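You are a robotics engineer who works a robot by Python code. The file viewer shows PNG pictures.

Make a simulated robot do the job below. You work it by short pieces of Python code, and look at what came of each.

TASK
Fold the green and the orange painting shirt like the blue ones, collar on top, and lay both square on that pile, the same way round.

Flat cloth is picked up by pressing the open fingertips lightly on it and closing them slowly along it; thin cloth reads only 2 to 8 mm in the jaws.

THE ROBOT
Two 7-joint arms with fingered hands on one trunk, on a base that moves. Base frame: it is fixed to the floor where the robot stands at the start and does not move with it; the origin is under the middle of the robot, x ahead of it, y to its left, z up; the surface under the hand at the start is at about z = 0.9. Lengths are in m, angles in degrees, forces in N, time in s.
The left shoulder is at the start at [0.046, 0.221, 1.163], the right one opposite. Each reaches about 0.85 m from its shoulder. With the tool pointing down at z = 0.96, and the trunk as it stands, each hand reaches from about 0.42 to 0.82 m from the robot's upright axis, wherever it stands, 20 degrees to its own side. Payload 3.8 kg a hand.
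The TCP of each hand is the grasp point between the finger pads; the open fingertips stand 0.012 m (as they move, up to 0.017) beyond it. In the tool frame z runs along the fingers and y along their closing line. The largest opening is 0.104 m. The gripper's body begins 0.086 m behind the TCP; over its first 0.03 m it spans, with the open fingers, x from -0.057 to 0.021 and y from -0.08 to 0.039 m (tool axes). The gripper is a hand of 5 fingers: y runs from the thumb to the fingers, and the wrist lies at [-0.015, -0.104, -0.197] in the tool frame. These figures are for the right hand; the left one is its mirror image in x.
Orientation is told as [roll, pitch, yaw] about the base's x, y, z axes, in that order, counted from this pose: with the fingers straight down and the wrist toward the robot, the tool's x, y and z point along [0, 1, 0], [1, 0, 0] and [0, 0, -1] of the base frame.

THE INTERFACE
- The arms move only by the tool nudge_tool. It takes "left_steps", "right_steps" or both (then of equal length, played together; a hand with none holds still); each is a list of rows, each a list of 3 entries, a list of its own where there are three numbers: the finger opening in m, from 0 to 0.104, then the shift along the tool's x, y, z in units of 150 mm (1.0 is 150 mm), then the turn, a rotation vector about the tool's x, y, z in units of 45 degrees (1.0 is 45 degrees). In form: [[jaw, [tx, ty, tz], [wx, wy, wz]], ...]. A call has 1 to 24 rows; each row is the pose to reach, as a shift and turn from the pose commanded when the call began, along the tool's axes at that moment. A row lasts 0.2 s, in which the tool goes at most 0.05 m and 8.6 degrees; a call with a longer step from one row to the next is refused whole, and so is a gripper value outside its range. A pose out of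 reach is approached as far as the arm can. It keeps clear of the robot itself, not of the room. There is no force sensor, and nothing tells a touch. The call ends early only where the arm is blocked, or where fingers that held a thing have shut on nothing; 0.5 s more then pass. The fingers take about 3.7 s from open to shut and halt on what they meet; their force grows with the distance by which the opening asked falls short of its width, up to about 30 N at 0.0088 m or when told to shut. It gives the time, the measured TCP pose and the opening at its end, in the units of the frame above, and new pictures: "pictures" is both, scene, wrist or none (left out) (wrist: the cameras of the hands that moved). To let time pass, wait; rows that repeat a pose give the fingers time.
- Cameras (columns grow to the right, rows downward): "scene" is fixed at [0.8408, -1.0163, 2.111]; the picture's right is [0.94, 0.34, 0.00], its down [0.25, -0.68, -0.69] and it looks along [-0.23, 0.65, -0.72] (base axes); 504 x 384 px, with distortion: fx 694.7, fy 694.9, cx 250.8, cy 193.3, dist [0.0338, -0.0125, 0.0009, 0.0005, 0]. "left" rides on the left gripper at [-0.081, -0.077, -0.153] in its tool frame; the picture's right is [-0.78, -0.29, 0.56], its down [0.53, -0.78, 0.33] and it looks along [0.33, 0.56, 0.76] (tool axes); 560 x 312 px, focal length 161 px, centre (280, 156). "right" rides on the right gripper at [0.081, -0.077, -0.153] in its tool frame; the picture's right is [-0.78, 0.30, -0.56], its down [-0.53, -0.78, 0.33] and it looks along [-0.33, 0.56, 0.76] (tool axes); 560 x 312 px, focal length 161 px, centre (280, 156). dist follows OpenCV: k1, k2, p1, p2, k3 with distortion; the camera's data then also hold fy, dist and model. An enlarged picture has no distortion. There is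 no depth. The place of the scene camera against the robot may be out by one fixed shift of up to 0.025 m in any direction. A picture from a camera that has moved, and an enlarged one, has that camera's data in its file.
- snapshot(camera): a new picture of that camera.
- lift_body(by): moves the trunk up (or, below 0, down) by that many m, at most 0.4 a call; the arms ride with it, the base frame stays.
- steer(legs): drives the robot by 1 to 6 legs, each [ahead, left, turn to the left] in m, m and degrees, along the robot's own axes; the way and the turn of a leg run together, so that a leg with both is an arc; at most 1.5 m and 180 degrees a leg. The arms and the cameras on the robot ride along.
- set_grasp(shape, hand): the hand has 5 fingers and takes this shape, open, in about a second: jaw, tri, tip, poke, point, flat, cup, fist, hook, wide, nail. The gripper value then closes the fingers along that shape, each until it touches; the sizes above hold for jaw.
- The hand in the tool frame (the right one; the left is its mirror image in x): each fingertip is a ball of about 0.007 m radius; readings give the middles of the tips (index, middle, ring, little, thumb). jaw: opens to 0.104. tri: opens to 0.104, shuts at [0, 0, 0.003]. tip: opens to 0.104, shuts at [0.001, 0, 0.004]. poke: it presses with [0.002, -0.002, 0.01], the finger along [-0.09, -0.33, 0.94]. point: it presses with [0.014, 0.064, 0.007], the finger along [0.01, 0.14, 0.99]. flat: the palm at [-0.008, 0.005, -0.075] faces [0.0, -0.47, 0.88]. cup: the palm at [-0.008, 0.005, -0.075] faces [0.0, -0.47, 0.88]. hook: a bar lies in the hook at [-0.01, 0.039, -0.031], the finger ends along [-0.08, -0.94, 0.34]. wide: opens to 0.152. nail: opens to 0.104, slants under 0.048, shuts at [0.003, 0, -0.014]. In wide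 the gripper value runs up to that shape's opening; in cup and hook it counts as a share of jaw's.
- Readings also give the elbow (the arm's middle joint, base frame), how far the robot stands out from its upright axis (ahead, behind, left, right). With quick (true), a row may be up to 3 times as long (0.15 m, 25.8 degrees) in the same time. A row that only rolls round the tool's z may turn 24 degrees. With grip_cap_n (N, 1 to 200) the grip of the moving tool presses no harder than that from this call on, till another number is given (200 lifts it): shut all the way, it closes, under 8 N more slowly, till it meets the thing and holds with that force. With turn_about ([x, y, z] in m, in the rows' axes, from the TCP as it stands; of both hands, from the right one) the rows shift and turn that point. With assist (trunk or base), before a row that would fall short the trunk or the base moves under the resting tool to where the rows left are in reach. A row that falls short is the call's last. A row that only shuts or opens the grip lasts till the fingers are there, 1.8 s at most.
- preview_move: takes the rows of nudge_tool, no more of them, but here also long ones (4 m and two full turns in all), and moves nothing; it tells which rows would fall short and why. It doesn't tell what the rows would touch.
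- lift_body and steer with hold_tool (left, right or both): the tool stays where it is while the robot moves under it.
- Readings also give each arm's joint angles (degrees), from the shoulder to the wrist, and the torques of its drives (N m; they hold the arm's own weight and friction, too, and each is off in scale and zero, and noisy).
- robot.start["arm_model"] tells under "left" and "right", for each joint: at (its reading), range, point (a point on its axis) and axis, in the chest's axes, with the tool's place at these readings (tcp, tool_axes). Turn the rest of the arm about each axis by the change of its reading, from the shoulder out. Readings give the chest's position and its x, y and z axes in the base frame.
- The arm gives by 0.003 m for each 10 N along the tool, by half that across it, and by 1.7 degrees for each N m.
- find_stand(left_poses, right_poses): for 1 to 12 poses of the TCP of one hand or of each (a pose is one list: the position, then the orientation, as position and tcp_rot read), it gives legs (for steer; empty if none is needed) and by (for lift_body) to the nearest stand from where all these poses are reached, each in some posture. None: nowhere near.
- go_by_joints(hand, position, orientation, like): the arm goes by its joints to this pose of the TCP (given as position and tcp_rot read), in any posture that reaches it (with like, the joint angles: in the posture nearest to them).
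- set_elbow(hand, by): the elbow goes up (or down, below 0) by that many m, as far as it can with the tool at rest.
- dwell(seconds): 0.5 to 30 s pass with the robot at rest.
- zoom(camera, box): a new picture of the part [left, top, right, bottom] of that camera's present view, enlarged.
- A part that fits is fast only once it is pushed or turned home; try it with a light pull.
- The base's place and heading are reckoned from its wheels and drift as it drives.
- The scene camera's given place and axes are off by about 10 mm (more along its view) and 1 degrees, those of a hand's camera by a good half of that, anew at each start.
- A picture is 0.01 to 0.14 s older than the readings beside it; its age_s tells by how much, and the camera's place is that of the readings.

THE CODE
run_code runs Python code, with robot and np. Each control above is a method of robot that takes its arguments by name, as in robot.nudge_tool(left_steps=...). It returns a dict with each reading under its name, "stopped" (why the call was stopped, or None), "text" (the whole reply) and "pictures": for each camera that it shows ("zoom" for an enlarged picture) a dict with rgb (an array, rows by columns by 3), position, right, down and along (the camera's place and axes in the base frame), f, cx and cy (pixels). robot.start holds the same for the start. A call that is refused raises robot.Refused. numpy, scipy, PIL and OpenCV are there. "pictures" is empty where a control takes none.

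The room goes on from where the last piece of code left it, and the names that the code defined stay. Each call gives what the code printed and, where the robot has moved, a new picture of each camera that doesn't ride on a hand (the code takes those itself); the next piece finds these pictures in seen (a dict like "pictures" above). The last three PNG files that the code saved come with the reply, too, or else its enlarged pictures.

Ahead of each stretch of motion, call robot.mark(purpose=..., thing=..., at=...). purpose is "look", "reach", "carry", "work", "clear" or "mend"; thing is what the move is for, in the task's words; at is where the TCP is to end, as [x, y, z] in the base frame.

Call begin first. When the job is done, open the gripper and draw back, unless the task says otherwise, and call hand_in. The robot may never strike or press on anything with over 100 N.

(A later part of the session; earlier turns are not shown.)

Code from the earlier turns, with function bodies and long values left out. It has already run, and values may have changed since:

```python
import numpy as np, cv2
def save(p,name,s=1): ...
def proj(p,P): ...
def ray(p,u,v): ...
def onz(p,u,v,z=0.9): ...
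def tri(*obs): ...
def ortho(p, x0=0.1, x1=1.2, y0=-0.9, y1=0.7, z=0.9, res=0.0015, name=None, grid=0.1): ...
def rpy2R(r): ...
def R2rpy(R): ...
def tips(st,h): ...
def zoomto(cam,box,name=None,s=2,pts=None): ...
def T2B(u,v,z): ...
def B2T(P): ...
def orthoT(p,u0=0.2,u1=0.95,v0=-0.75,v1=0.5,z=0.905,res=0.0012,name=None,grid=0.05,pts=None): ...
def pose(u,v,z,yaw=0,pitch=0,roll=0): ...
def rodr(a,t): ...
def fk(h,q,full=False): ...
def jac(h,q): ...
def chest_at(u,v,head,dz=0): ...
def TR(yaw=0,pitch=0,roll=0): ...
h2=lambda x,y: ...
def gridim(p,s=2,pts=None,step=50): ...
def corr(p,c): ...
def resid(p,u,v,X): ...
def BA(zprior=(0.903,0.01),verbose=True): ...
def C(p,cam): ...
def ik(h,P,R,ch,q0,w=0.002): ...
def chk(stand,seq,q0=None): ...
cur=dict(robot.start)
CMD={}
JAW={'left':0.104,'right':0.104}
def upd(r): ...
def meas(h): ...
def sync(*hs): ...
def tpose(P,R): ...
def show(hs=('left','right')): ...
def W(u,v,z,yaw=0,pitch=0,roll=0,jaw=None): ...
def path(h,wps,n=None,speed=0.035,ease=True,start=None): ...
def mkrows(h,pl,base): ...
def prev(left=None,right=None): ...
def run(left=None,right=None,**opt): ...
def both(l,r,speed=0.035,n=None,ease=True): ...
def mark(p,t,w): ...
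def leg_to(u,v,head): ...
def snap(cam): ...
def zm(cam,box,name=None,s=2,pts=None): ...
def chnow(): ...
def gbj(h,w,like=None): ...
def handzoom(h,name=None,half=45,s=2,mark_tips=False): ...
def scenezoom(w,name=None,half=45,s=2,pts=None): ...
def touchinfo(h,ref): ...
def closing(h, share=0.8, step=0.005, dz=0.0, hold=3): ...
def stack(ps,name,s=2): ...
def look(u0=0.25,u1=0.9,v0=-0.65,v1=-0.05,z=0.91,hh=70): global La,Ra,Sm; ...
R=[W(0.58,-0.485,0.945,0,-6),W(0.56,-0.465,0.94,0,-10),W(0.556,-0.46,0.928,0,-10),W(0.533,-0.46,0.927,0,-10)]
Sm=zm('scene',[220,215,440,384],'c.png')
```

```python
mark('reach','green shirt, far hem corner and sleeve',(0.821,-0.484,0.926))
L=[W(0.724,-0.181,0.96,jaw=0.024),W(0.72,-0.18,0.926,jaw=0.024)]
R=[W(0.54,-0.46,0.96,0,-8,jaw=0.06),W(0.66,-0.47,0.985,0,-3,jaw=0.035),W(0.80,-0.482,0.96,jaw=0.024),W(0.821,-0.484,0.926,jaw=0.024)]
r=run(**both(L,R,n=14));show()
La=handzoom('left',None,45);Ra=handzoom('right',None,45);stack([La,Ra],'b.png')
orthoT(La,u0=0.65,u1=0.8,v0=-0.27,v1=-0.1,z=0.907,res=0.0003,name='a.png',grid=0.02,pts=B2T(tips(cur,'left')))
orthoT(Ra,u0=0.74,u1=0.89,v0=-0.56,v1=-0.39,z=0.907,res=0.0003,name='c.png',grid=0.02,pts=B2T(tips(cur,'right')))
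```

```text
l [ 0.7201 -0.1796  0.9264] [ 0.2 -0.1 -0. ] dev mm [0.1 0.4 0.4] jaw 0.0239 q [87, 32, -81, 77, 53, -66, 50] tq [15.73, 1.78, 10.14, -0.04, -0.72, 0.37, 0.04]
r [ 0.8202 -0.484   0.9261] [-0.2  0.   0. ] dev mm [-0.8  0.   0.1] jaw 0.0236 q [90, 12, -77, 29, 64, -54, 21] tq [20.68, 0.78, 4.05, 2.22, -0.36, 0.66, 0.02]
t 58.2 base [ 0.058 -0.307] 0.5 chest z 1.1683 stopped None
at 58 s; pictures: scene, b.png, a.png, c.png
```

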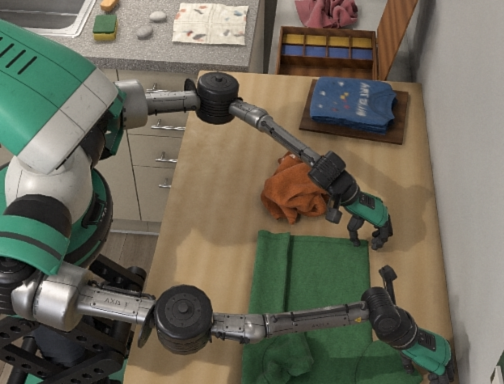

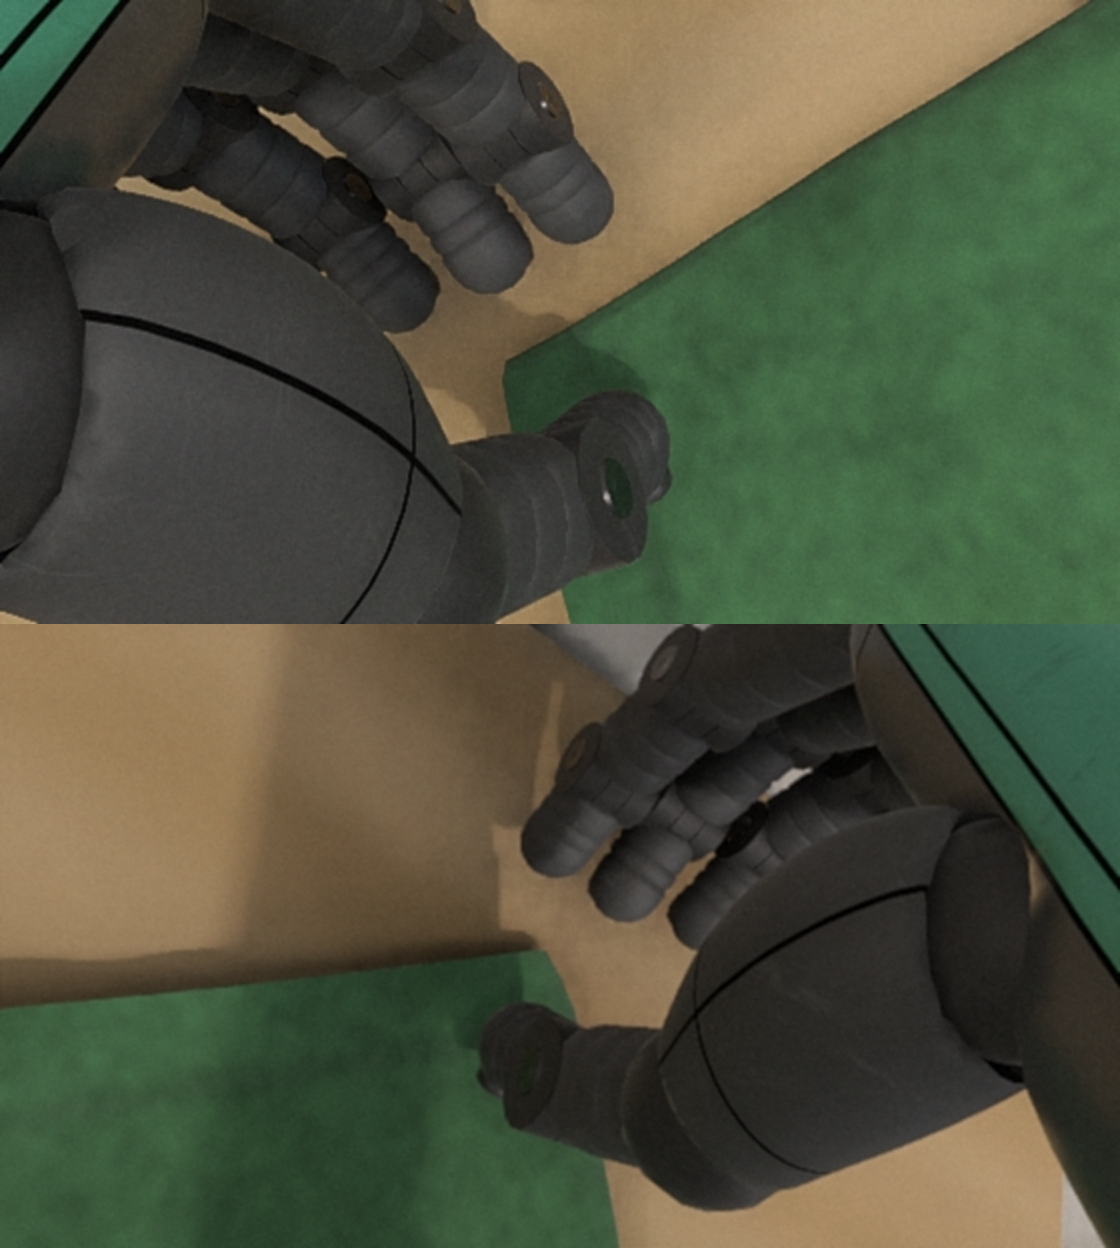

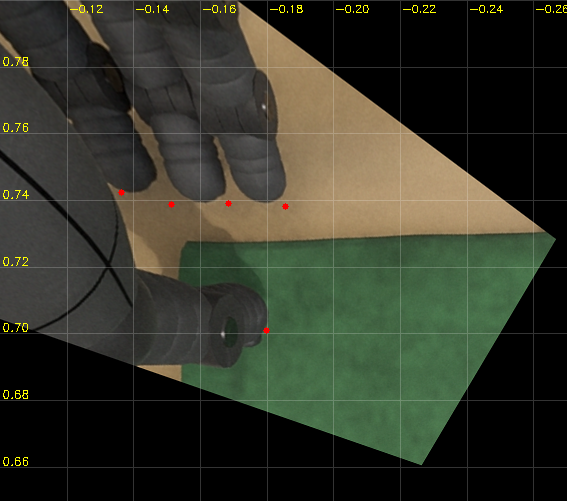

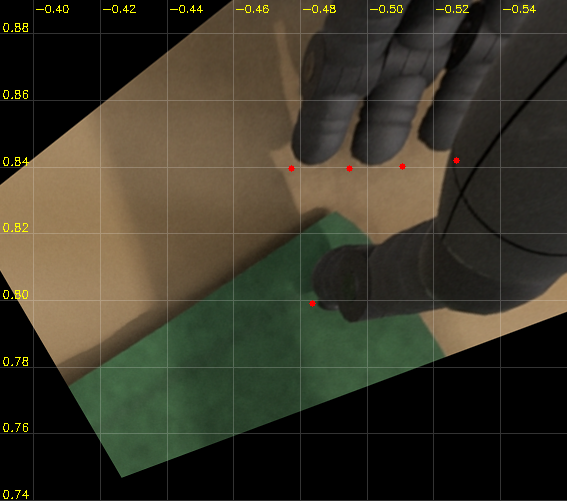

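```python
ref={h:np.array(cur[h+'_joint torques']) for h in('left','right')}
run(**both([W(0.719,-0.179,0.913)],[W(0.818,-0.483,0.912)],n=3))
for h in ref: print(h,touchinfo(h,ref[h]),cur[h+'_grip_width'])
def dzs(): return {h:(meas(h)[0]-CMD[h][0])[2] for h in('left','right')}
d=dzs()
if min(d.values())>0.0012:
    mark('work','green shirt, pinch far edge',(0.806,-0.483,0.913))
    r=run(left=closing('left',share=-1.2,step=0.004),right=closing('right',share=-1.2,step=0.004));show()
    print(cur['left_fingertips'],cur['right_fingertips'])
La=handzoom('left',None,45);Ra=handzoom('right',None,45);stack([La,Ra],'b.png')
Sm=zm('scene',[300,215,460,384],'c.png')
```

```text
left dz 4.2 F [-1.1  0.2  6.6] tipz [0.9134 0.9126 0.9138] 0.0243
right dz 4.0 F [-0.2 -0.2  4.3] tipz [0.9122 0.9114 0.9127] 0.0236
STOPPED stopped in row 8 (right hand): the held thing left the tool; the commanded pose is now the measured one
l [ 0.7069 -0.179   0.9163] [ 0.2 -0.2 -0.1] dev mm [0. 0. 0.] jaw 0.003 q [85, 34, -82, 81, 52, -66, 52] tq [13.9, 2.18, 9.0, -0.25, -0.5, 0.17, -0.01]
r [ 0.8063 -0.4831  0.9165] [-0.2 -0.2 -0.1] dev mm [0. 0. 0.] jaw 0.0 q [89, 18, -81, 40, 63, -54, 28] tq [17.89, -0.07, 4.82, 1.28, -0.14, 0.2, 0.0]
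t 61.6 base [ 0.058 -0.307] 0.5 chest z 1.1687 stopped stopped in row 8 (right hand): the held thing left the tool; the commanded pose is now the measured one
[[-0.0072, 0.0069, 0.0039], [0.012, 0.0095, 0.0036], [0.0282, 0.0029, -0.0001], [0.0424, 0.0053, -0.0119], [0.0028, -0.0002, -0.0004]] [[0.0081, 0.0046, 0.0047], [-0.0125, 0.0011, 0.0046], [-0.0278, -0.0008, 0.0005], [-0.0428, 0.0018, -0.0119], [-0.0008, 0.0108, -0.0015]]
at 66 s; pictures: scene, b.png, c.png
```

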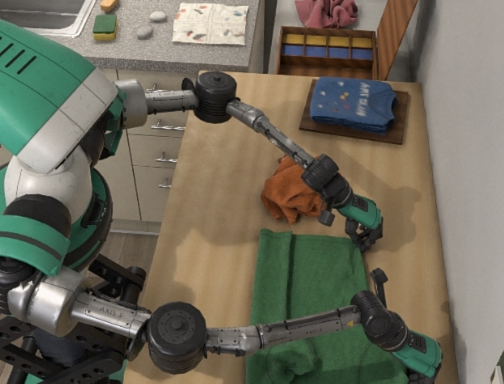

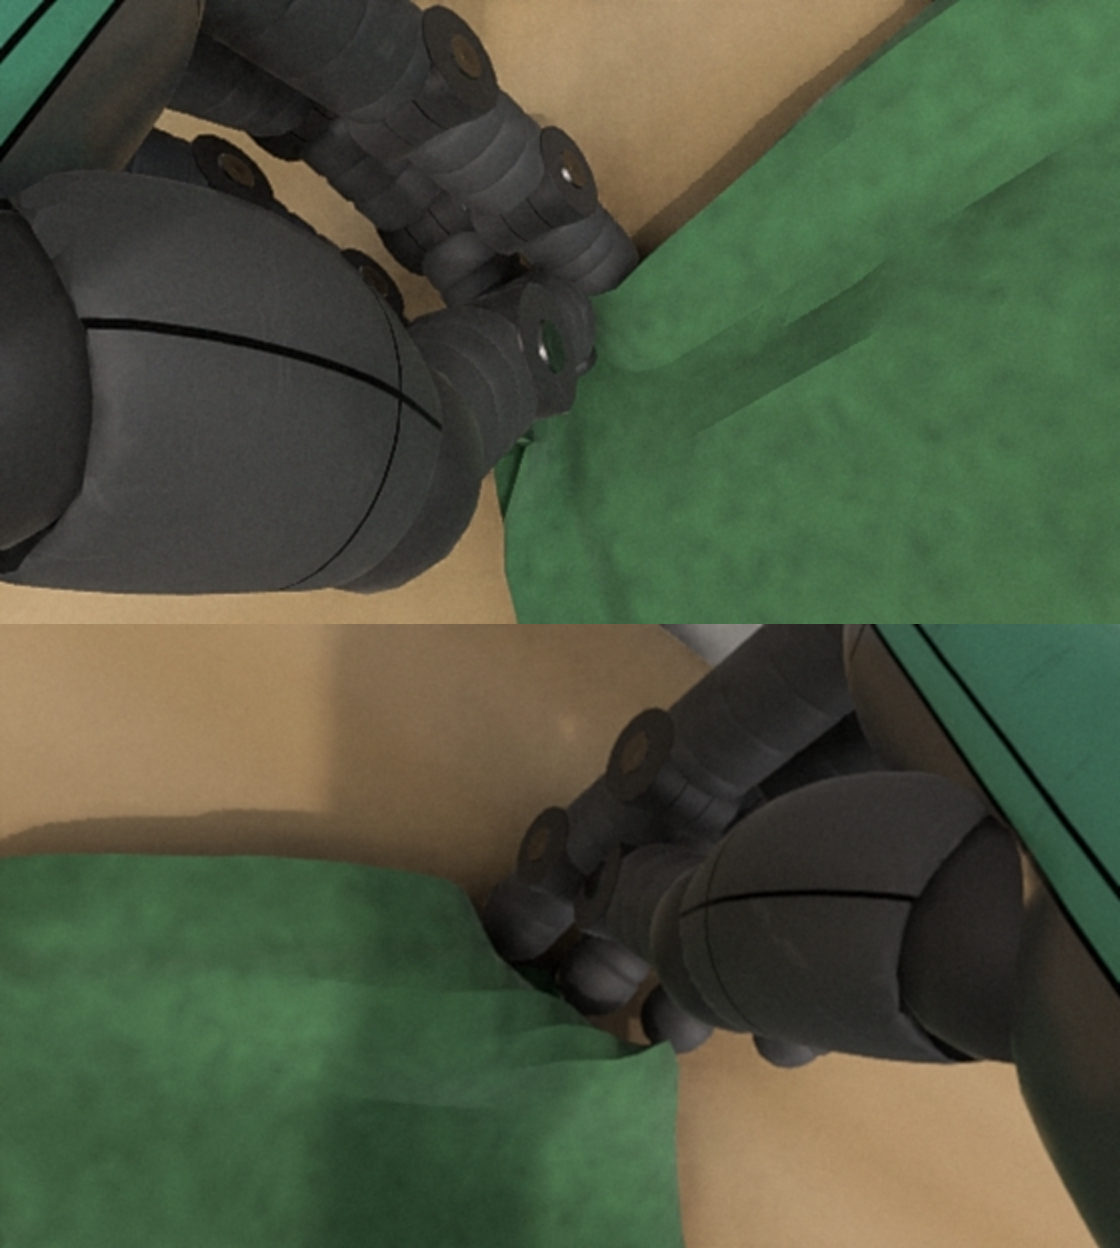

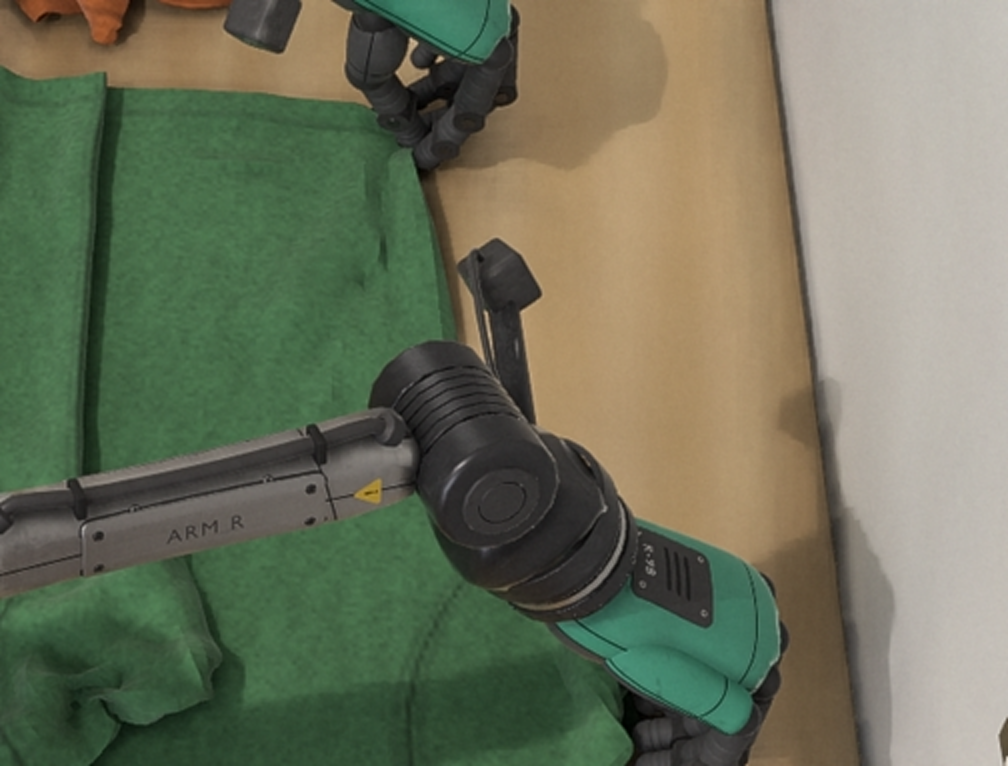

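```python
show();print(JAW)
Ra=handzoom('right','a.png',28)
La=handzoom('left','b.png',28)
Sm=zm('scene',[385,330,455,384],'c.png')
```

```text
l [ 0.7069 -0.179   0.9163] [ 0.2 -0.2 -0.1] dev mm [0. 0. 0.] jaw 0.003 q [85, 34, -82, 81, 52, -66, 52] tq [13.9, 2.18, 9.0, -0.25, -0.5, 0.17, -0.01]
r [ 0.8063 -0.4831  0.9165] [-0.2 -0.2 -0.1] dev mm [0. 0. 0.] jaw 0.0 q [89, 18, -81, 40, 63, -54, 28] tq [17.89, -0.07, 4.82, 1.28, -0.14, 0.2, 0.0]
t 61.6 base [ 0.058 -0.307] 0.5 chest z 1.1687 stopped stopped in row 8 (right hand): the held thing left the tool; the commanded pose is now the measured one
{'left': 0.0, 'right': 0.0}
at 72 s; pictures: a.png, b.png, c.png
```

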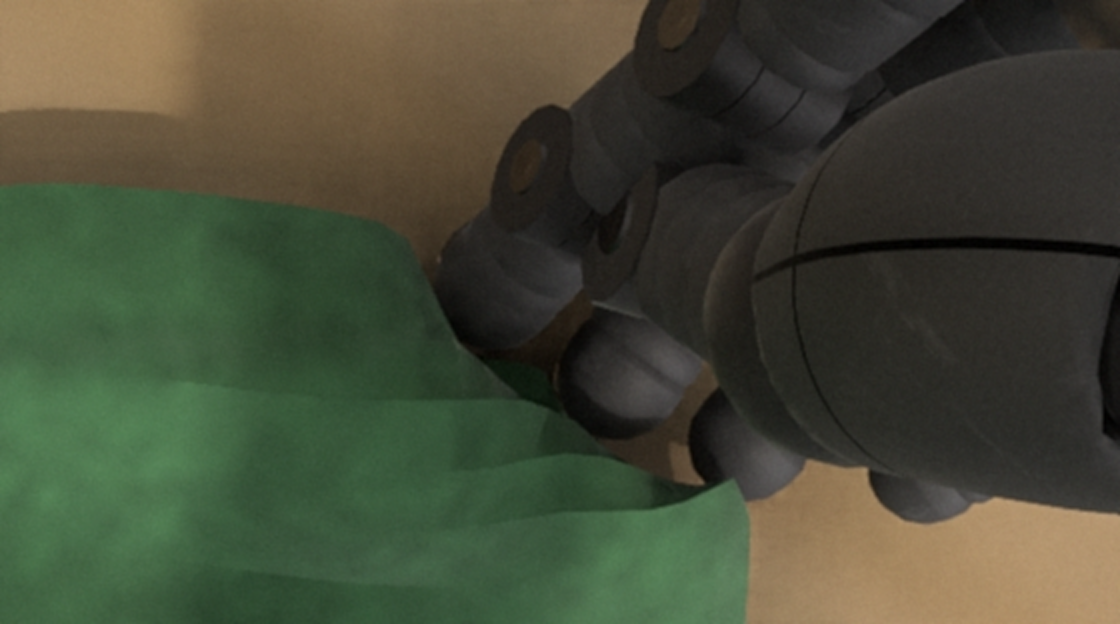

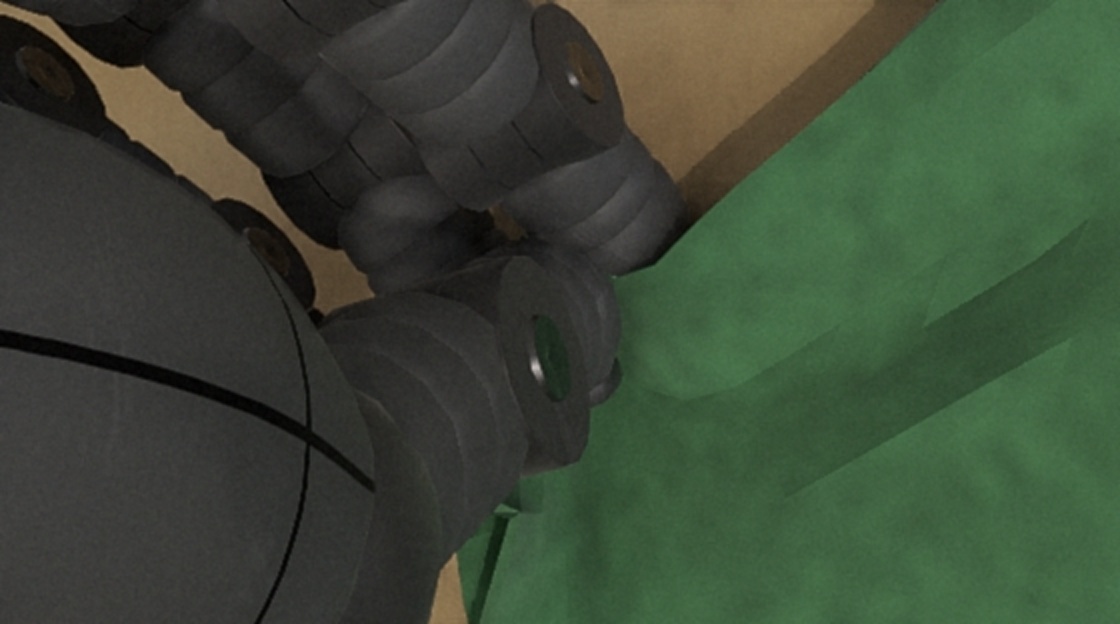

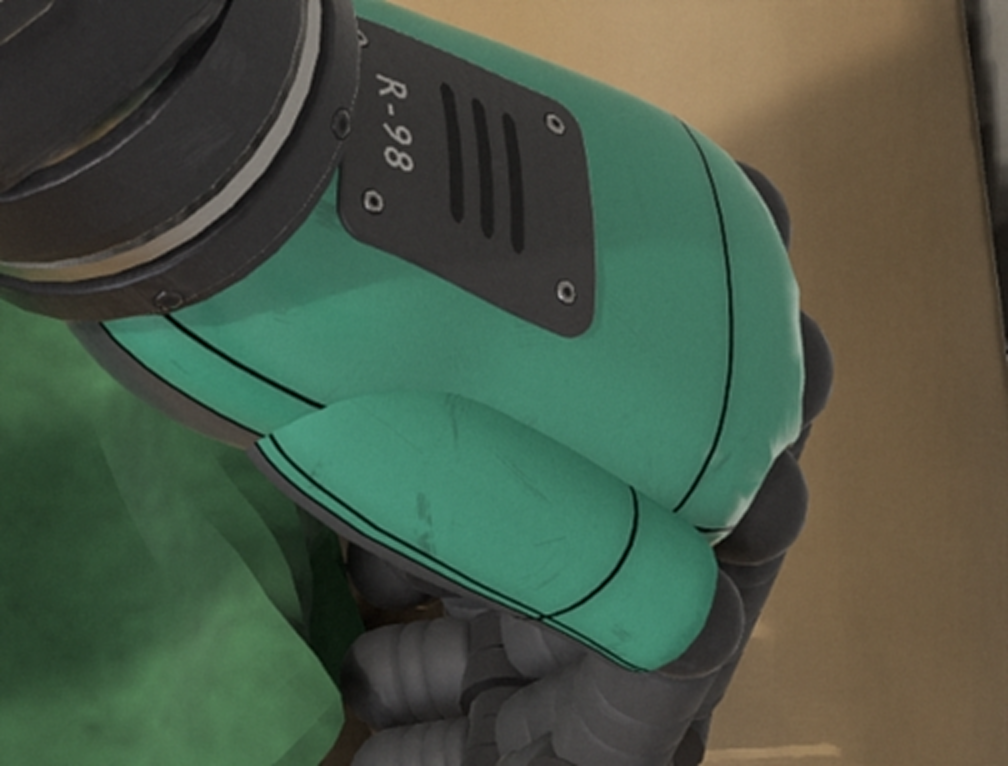

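```python
mark('mend','green shirt, far sleeve: grip anew',(0.795,-0.48,0.945))
r=run(right=[W(0.811,-0.483,0.93,jaw=0.0),W(0.811,-0.483,0.945,jaw=0.012),W(0.805,-0.482,0.95,jaw=0.024),W(0.798,-0.481,0.95,jaw=0.034),W(0.795,-0.48,0.948,jaw=0.036)],grip_cap_n=10);show();print(cur['right_fingertips'],cur['left_fingertips'])
Ra=handzoom('right','b.png',55)
orthoT(Ra,u0=0.70,u1=0.87,v0=-0.57,v1=-0.38,z=0.912,res=0.0003,name='a.png',grid=0.02,pts=B2T(tips(cur,'right')))
Sm=zm('scene',[355,315,455,384],'c.png')
```

```text
l [ 0.7071 -0.1797  0.9171] [ 0.1 -0.2 -0.1] dev mm [ 0.2 -0.7  0.8] jaw 0.0004 q [85, 34, -81, 81, 52, -66, 52] tq [13.5, 2.65, 8.55, -0.54, -0.67, -0.08, -0.03]
r [ 0.7949 -0.4804  0.9461] [-0.2 -0.1 -0.1] dev mm [-0.1 -0.4 -1.9] jaw 0.0243 q [91, 22, -80, 49, 62, -59, 31] tq [20.28, -0.08, 7.06, 1.06, -0.29, 0.55, -0.08]
t 74.0 base [ 0.058 -0.307] 0.5 chest z 1.1687 stopped None
[[0.0088, 0.0246, 0.0052], [-0.0136, 0.0204, 0.0039], [-0.0281, 0.024, 0.0], [-0.0421, 0.0253, -0.0115], [-0.0024, -0.0217, 0.0014]] [[-0.0057, 0.0075, 0.0036], [0.012, 0.0094, 0.0039], [0.0286, 0.0027, -0.0003], [0.0436, 0.0041, -0.0116], [0.0032, -0.0004, 0.0001]]
at 74 s; pictures: scene, b.png, a.png, c.png
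```

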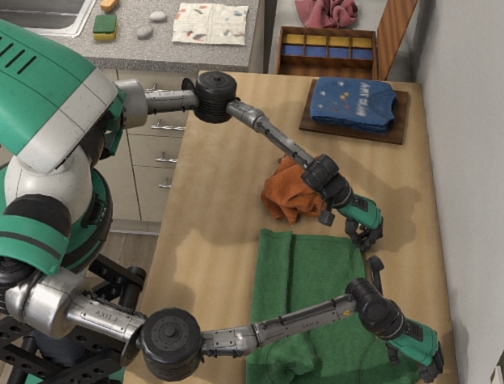

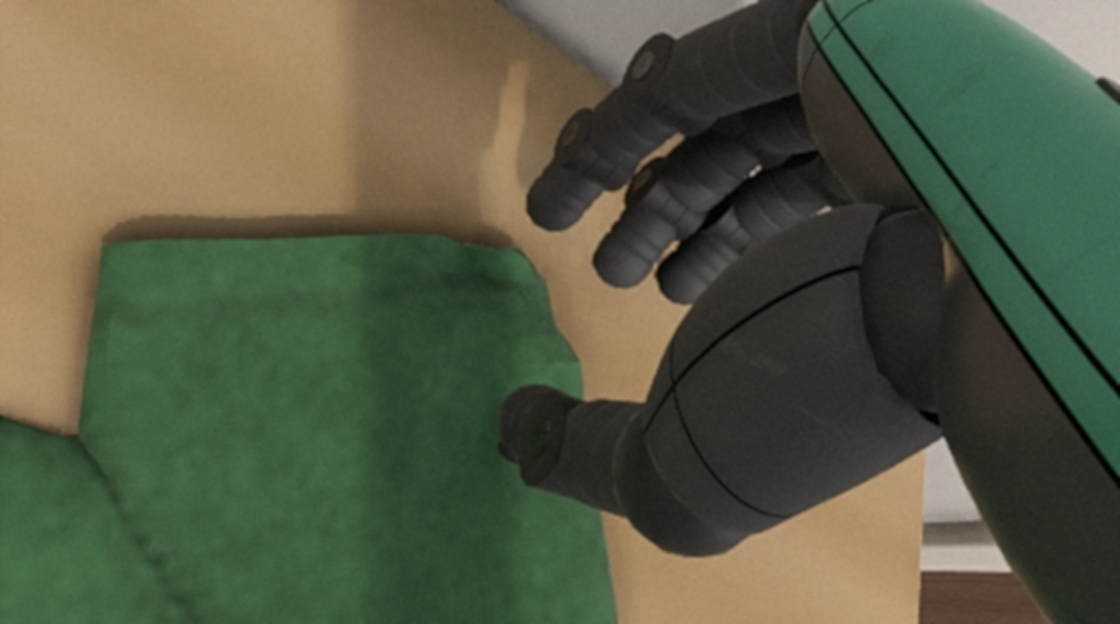

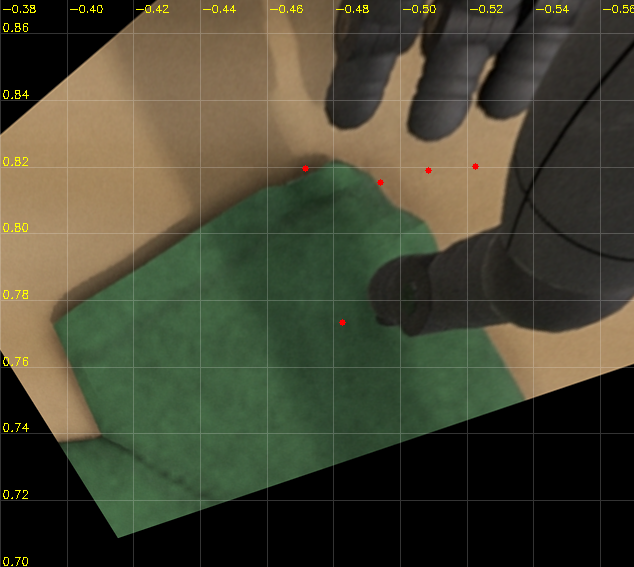

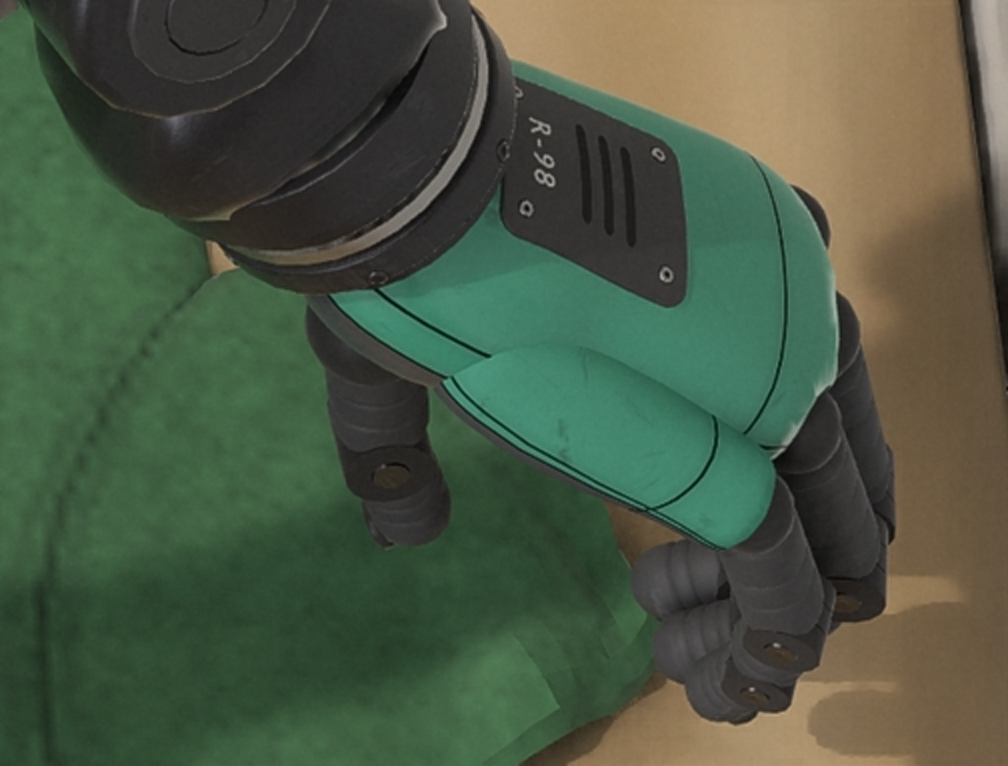

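```python
r=run(right=path('right',[W(0.806,-0.474,0.935,0,-2,jaw=0.037),W(0.807,-0.473,0.912,0,-2,jaw=0.037)],n=5),grip_cap_n=10);show(('right',));print(B2T(tips(cur,'right')).round(4))
r=run(right=closing('right',share=-1.1,step=0.004,hold=2),grip_cap_n=10);show();print(cur['right_fingertips'],cur['left_fingertips'])
Ra=handzoom('right','b.png',35)
La=handzoom('left','a.png',35)
Sm=zm('scene',[355,315,455,384],'c.png')
```

```text
r [ 0.8057 -0.4718  0.9169] [-0.1 -1.8  0.3] dev mm [-1.3  1.2  4.9] jaw 0.0384 q [88, 18, -80, 43, 60, -54, 31] tq [13.12, -0.11, 3.34, 0.53, -0.07, -0.12, -0.14]
t 75.5 base [ 0.058 -0.307] 0.5 chest z 1.1689 stopped None
[[ 0.8317 -0.4659  0.9123]
 [ 0.8319 -0.4834  0.9134]
 [ 0.8319 -0.5003  0.9182]
 [ 0.8335 -0.5146  0.9297]
 [ 0.7797 -0.4721  0.9133]]
l [ 0.7059 -0.1788  0.9169] [ 0.2 -0.2 -0.1] dev mm [-1.   0.1  0.6] jaw 0.0004 q [85, 34, -82, 81, 52, -66, 52] tq [13.71, 2.14, 8.93, -0.26, -0.56, -0.03, -0.02]
r [ 0.7883 -0.4715  0.9173] [-0.1 -2.   0.3] dev mm [-0.5  1.5  5.3] jaw 0.0 q [87, 24, -80, 54, 58, -56, 36] tq [12.5, 1.14, 3.14, 0.74, -0.15, -0.28, -0.07]
t 78.3 base [ 0.058 -0.307] 0.5 chest z 1.1687 stopped None
[[0.0074, 0.0031, 0.004], [-0.0106, 0.0042, 0.0067], [-0.0274, -0.0011, 0.0005], [-0.0435, 0.002, -0.0136], [-0.0012, -0.0074, 0.0036]] [[-0.0057, 0.0075, 0.0036], [0.012, 0.0094, 0.0039], [0.0286, 0.0027, -0.0003], [0.0436, 0.0041, -0.0116], [0.0032, -0.0004, 0.0001]]
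at 78 s; pictures: scene, b.png, a.png, c.png
```

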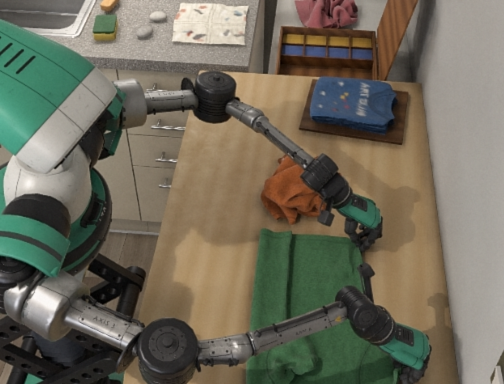

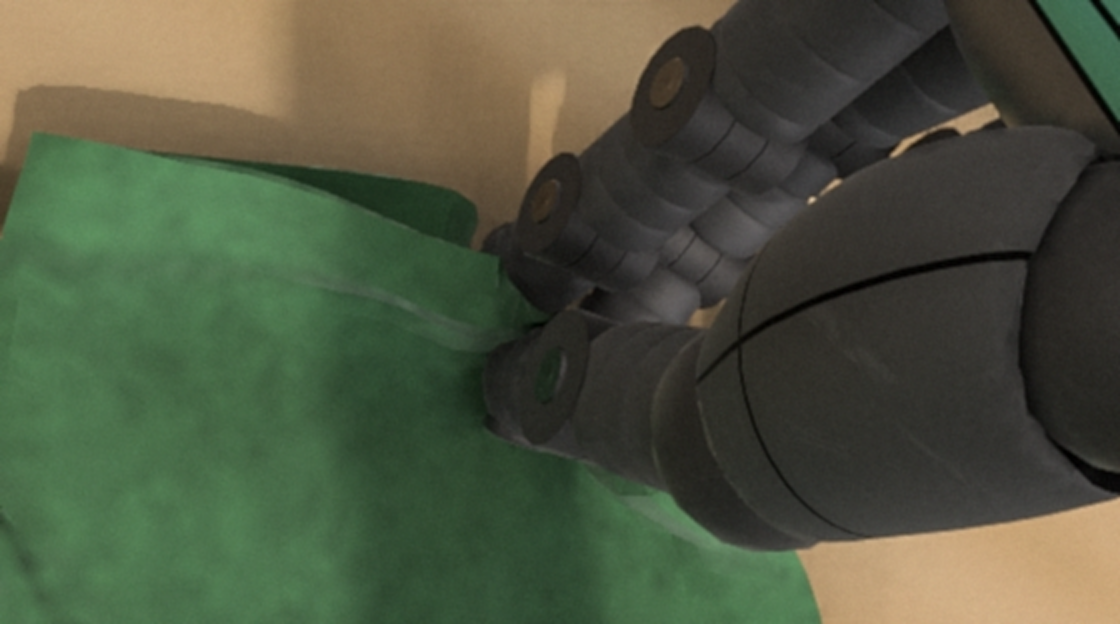

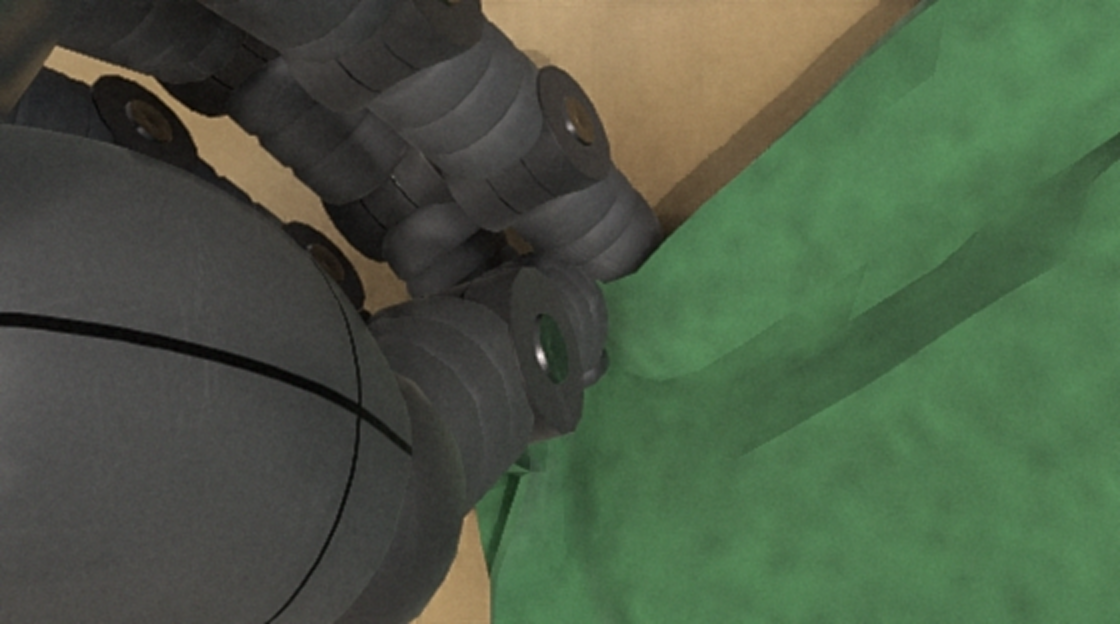

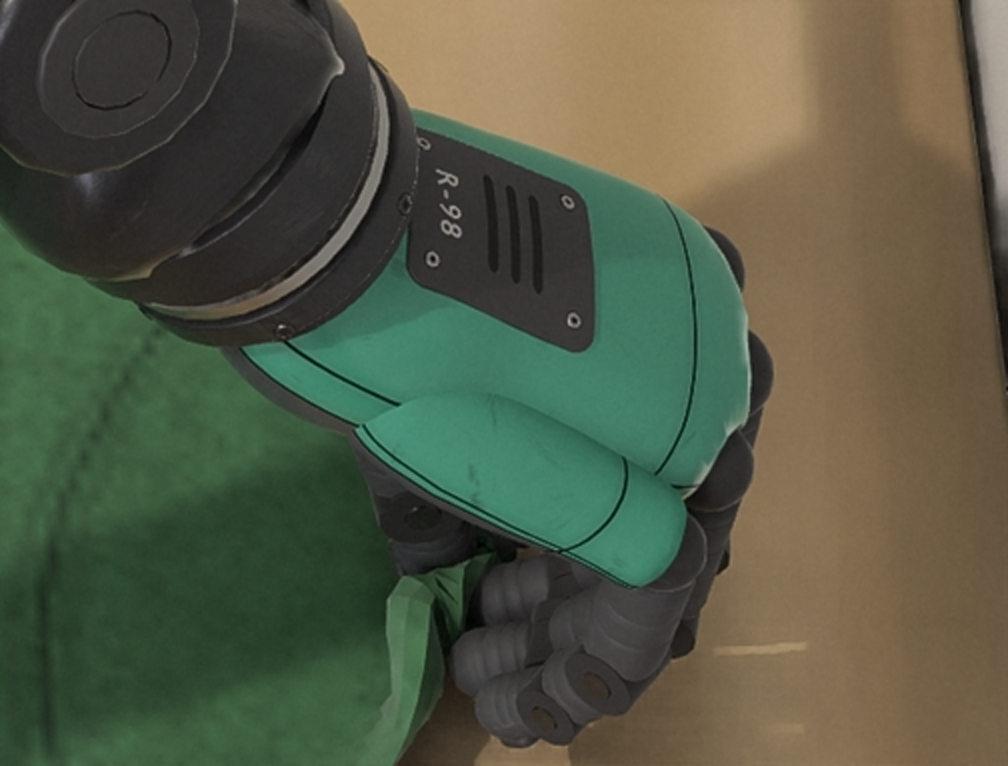

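```python
mark('work','green shirt, fold the far side in',(0.545,-0.475,0.945))
r=run(**both([W(0.703,-0.179,0.928),W(0.693,-0.179,0.942)],[W(0.783,-0.473,0.935,0,-2),W(0.76,-0.473,0.972,0,-4)],n=6));show()
look(0.42,0.86,-0.6,-0.1,hh=60)
```

```text
l [ 0.6934 -0.1793  0.9404] [ 0.2 -0.1 -0. ] dev mm [ 0.4 -0.3 -1.6] jaw 0.0 q [87, 36, -80, 86, 53, -69, 53] tq [15.03, 1.87, 10.49, -0.33, -0.71, 0.26, 0.01]
r [ 0.7602 -0.4729  0.9705] [ 0.1 -3.8  0.3] dev mm [ 0.2  0.1 -1.5] jaw 0.0 q [91, 33, -80, 70, 57, -62, 43] tq [19.07, 0.3, 8.28, 0.79, -0.55, 0.38, 0.02]
t 79.9 base [ 0.058 -0.307] 0.5 chest z 1.1686 stopped None
at 80 s; pictures: scene, c.png, a.png, b.png
```

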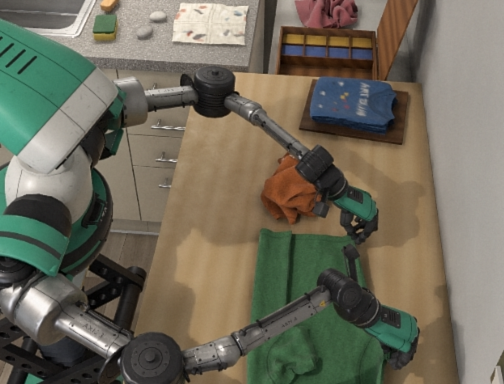

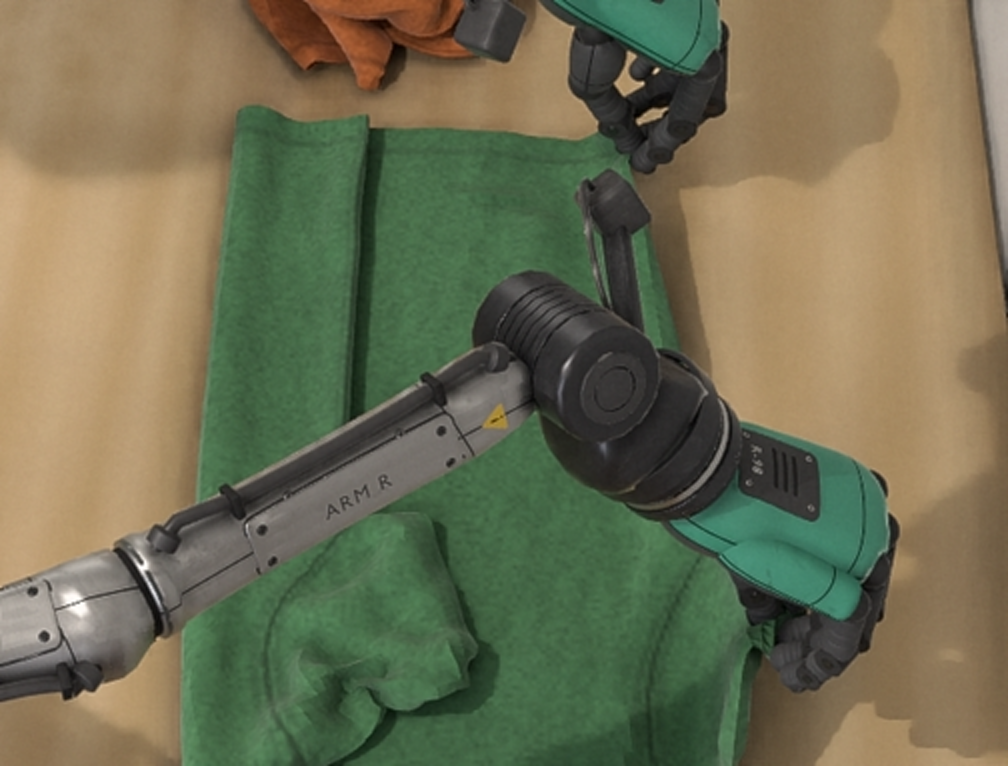

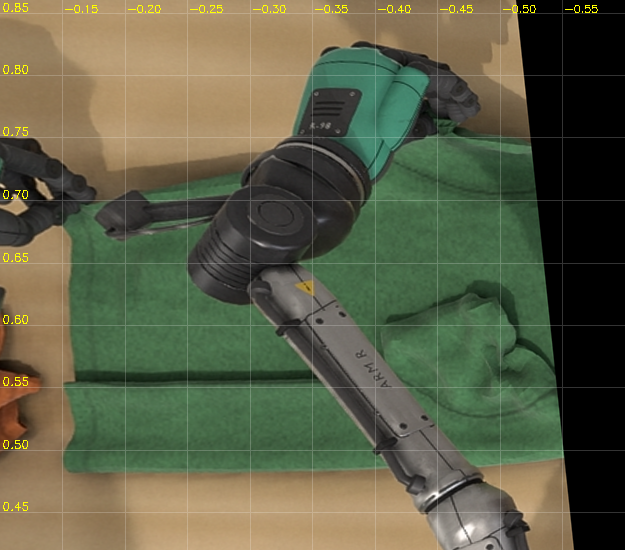

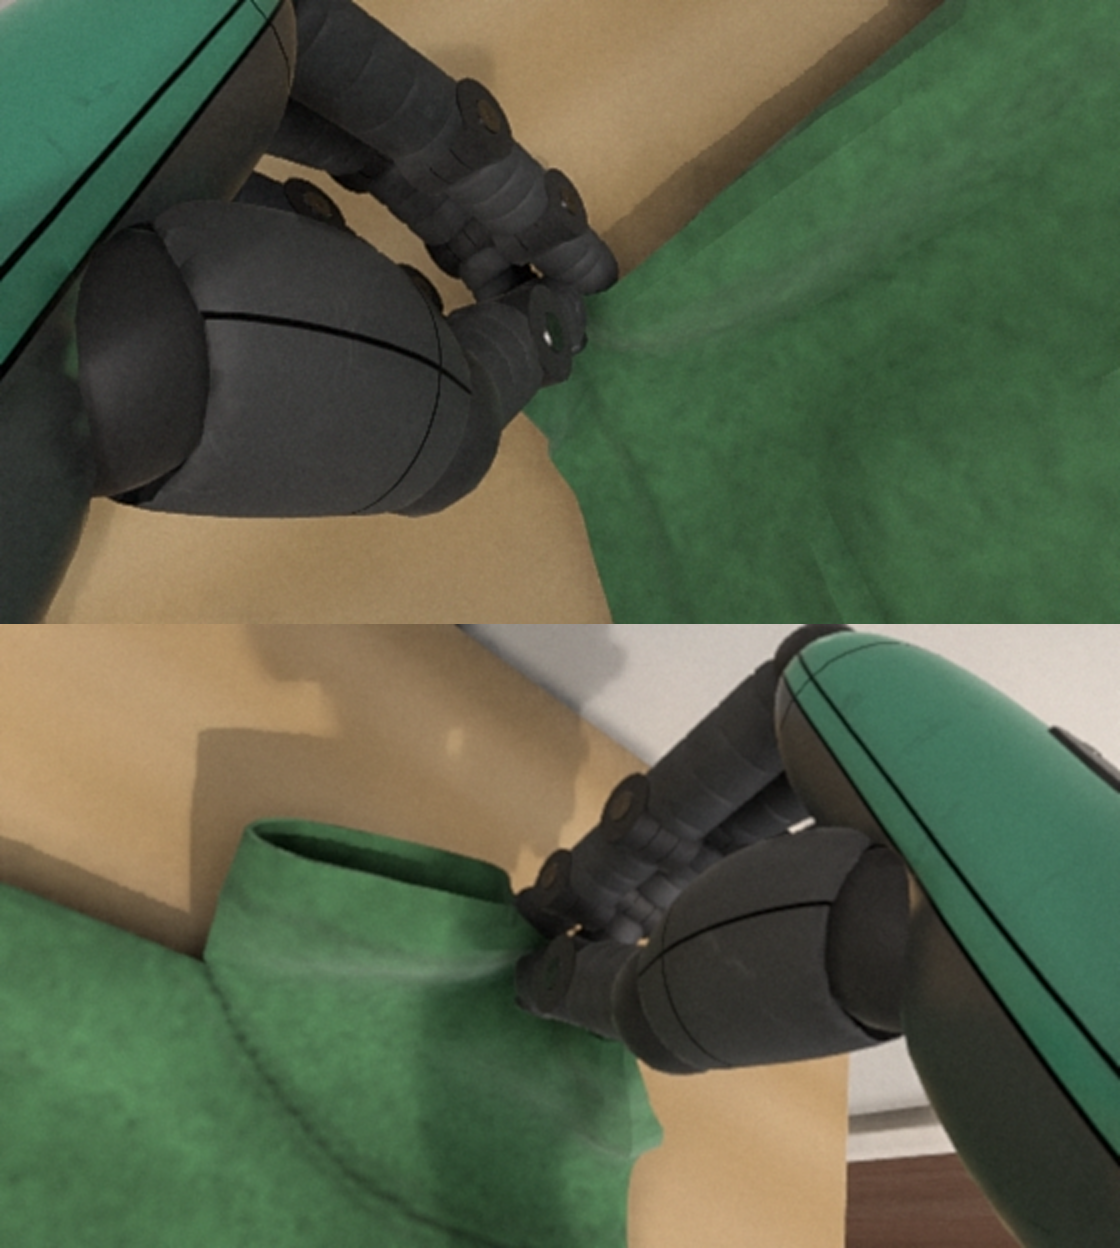

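```python
L=[W(0.678,-0.179,0.951,0,-4),W(0.659,-0.179,0.953,0,-10),W(0.642,-0.179,0.947,0,-16),W(0.628,-0.179,0.936,0,-20)]
R=[W(0.715,-0.474,1.0,0,-8),W(0.66,-0.475,1.006,0,-14),W(0.61,-0.476,0.988,0,-20),W(0.572,-0.477,0.955,0,-25)]
r=run(**both(L,R,n=14));show()
look(0.42,0.86,-0.6,-0.1,hh=70)
```

```text
l [ 0.6282 -0.1792  0.9351] [ -0.1 -19.8   0. ] dev mm [ 0.2 -0.2 -0.9] jaw 0.0 q [80, 51, -84, 116, 22, -68, 77] tq [11.94, 2.75, 10.56, 0.27, -1.02, 0.05, 0.0]
r [ 0.5718 -0.4765  0.9529] [ -0.1 -24.8   0.1] dev mm [-0.2  0.5 -2.1] jaw 0.0 q [79, 65, -86, 133, 14, -69, 83] tq [11.1, 2.02, 8.23, 1.47, -0.91, 0.05, -0.06]
t 83.7 base [ 0.058 -0.307] 0.5 chest z 1.1695 stopped None
at 84 s; pictures: scene, c.png, a.png, b.png
```

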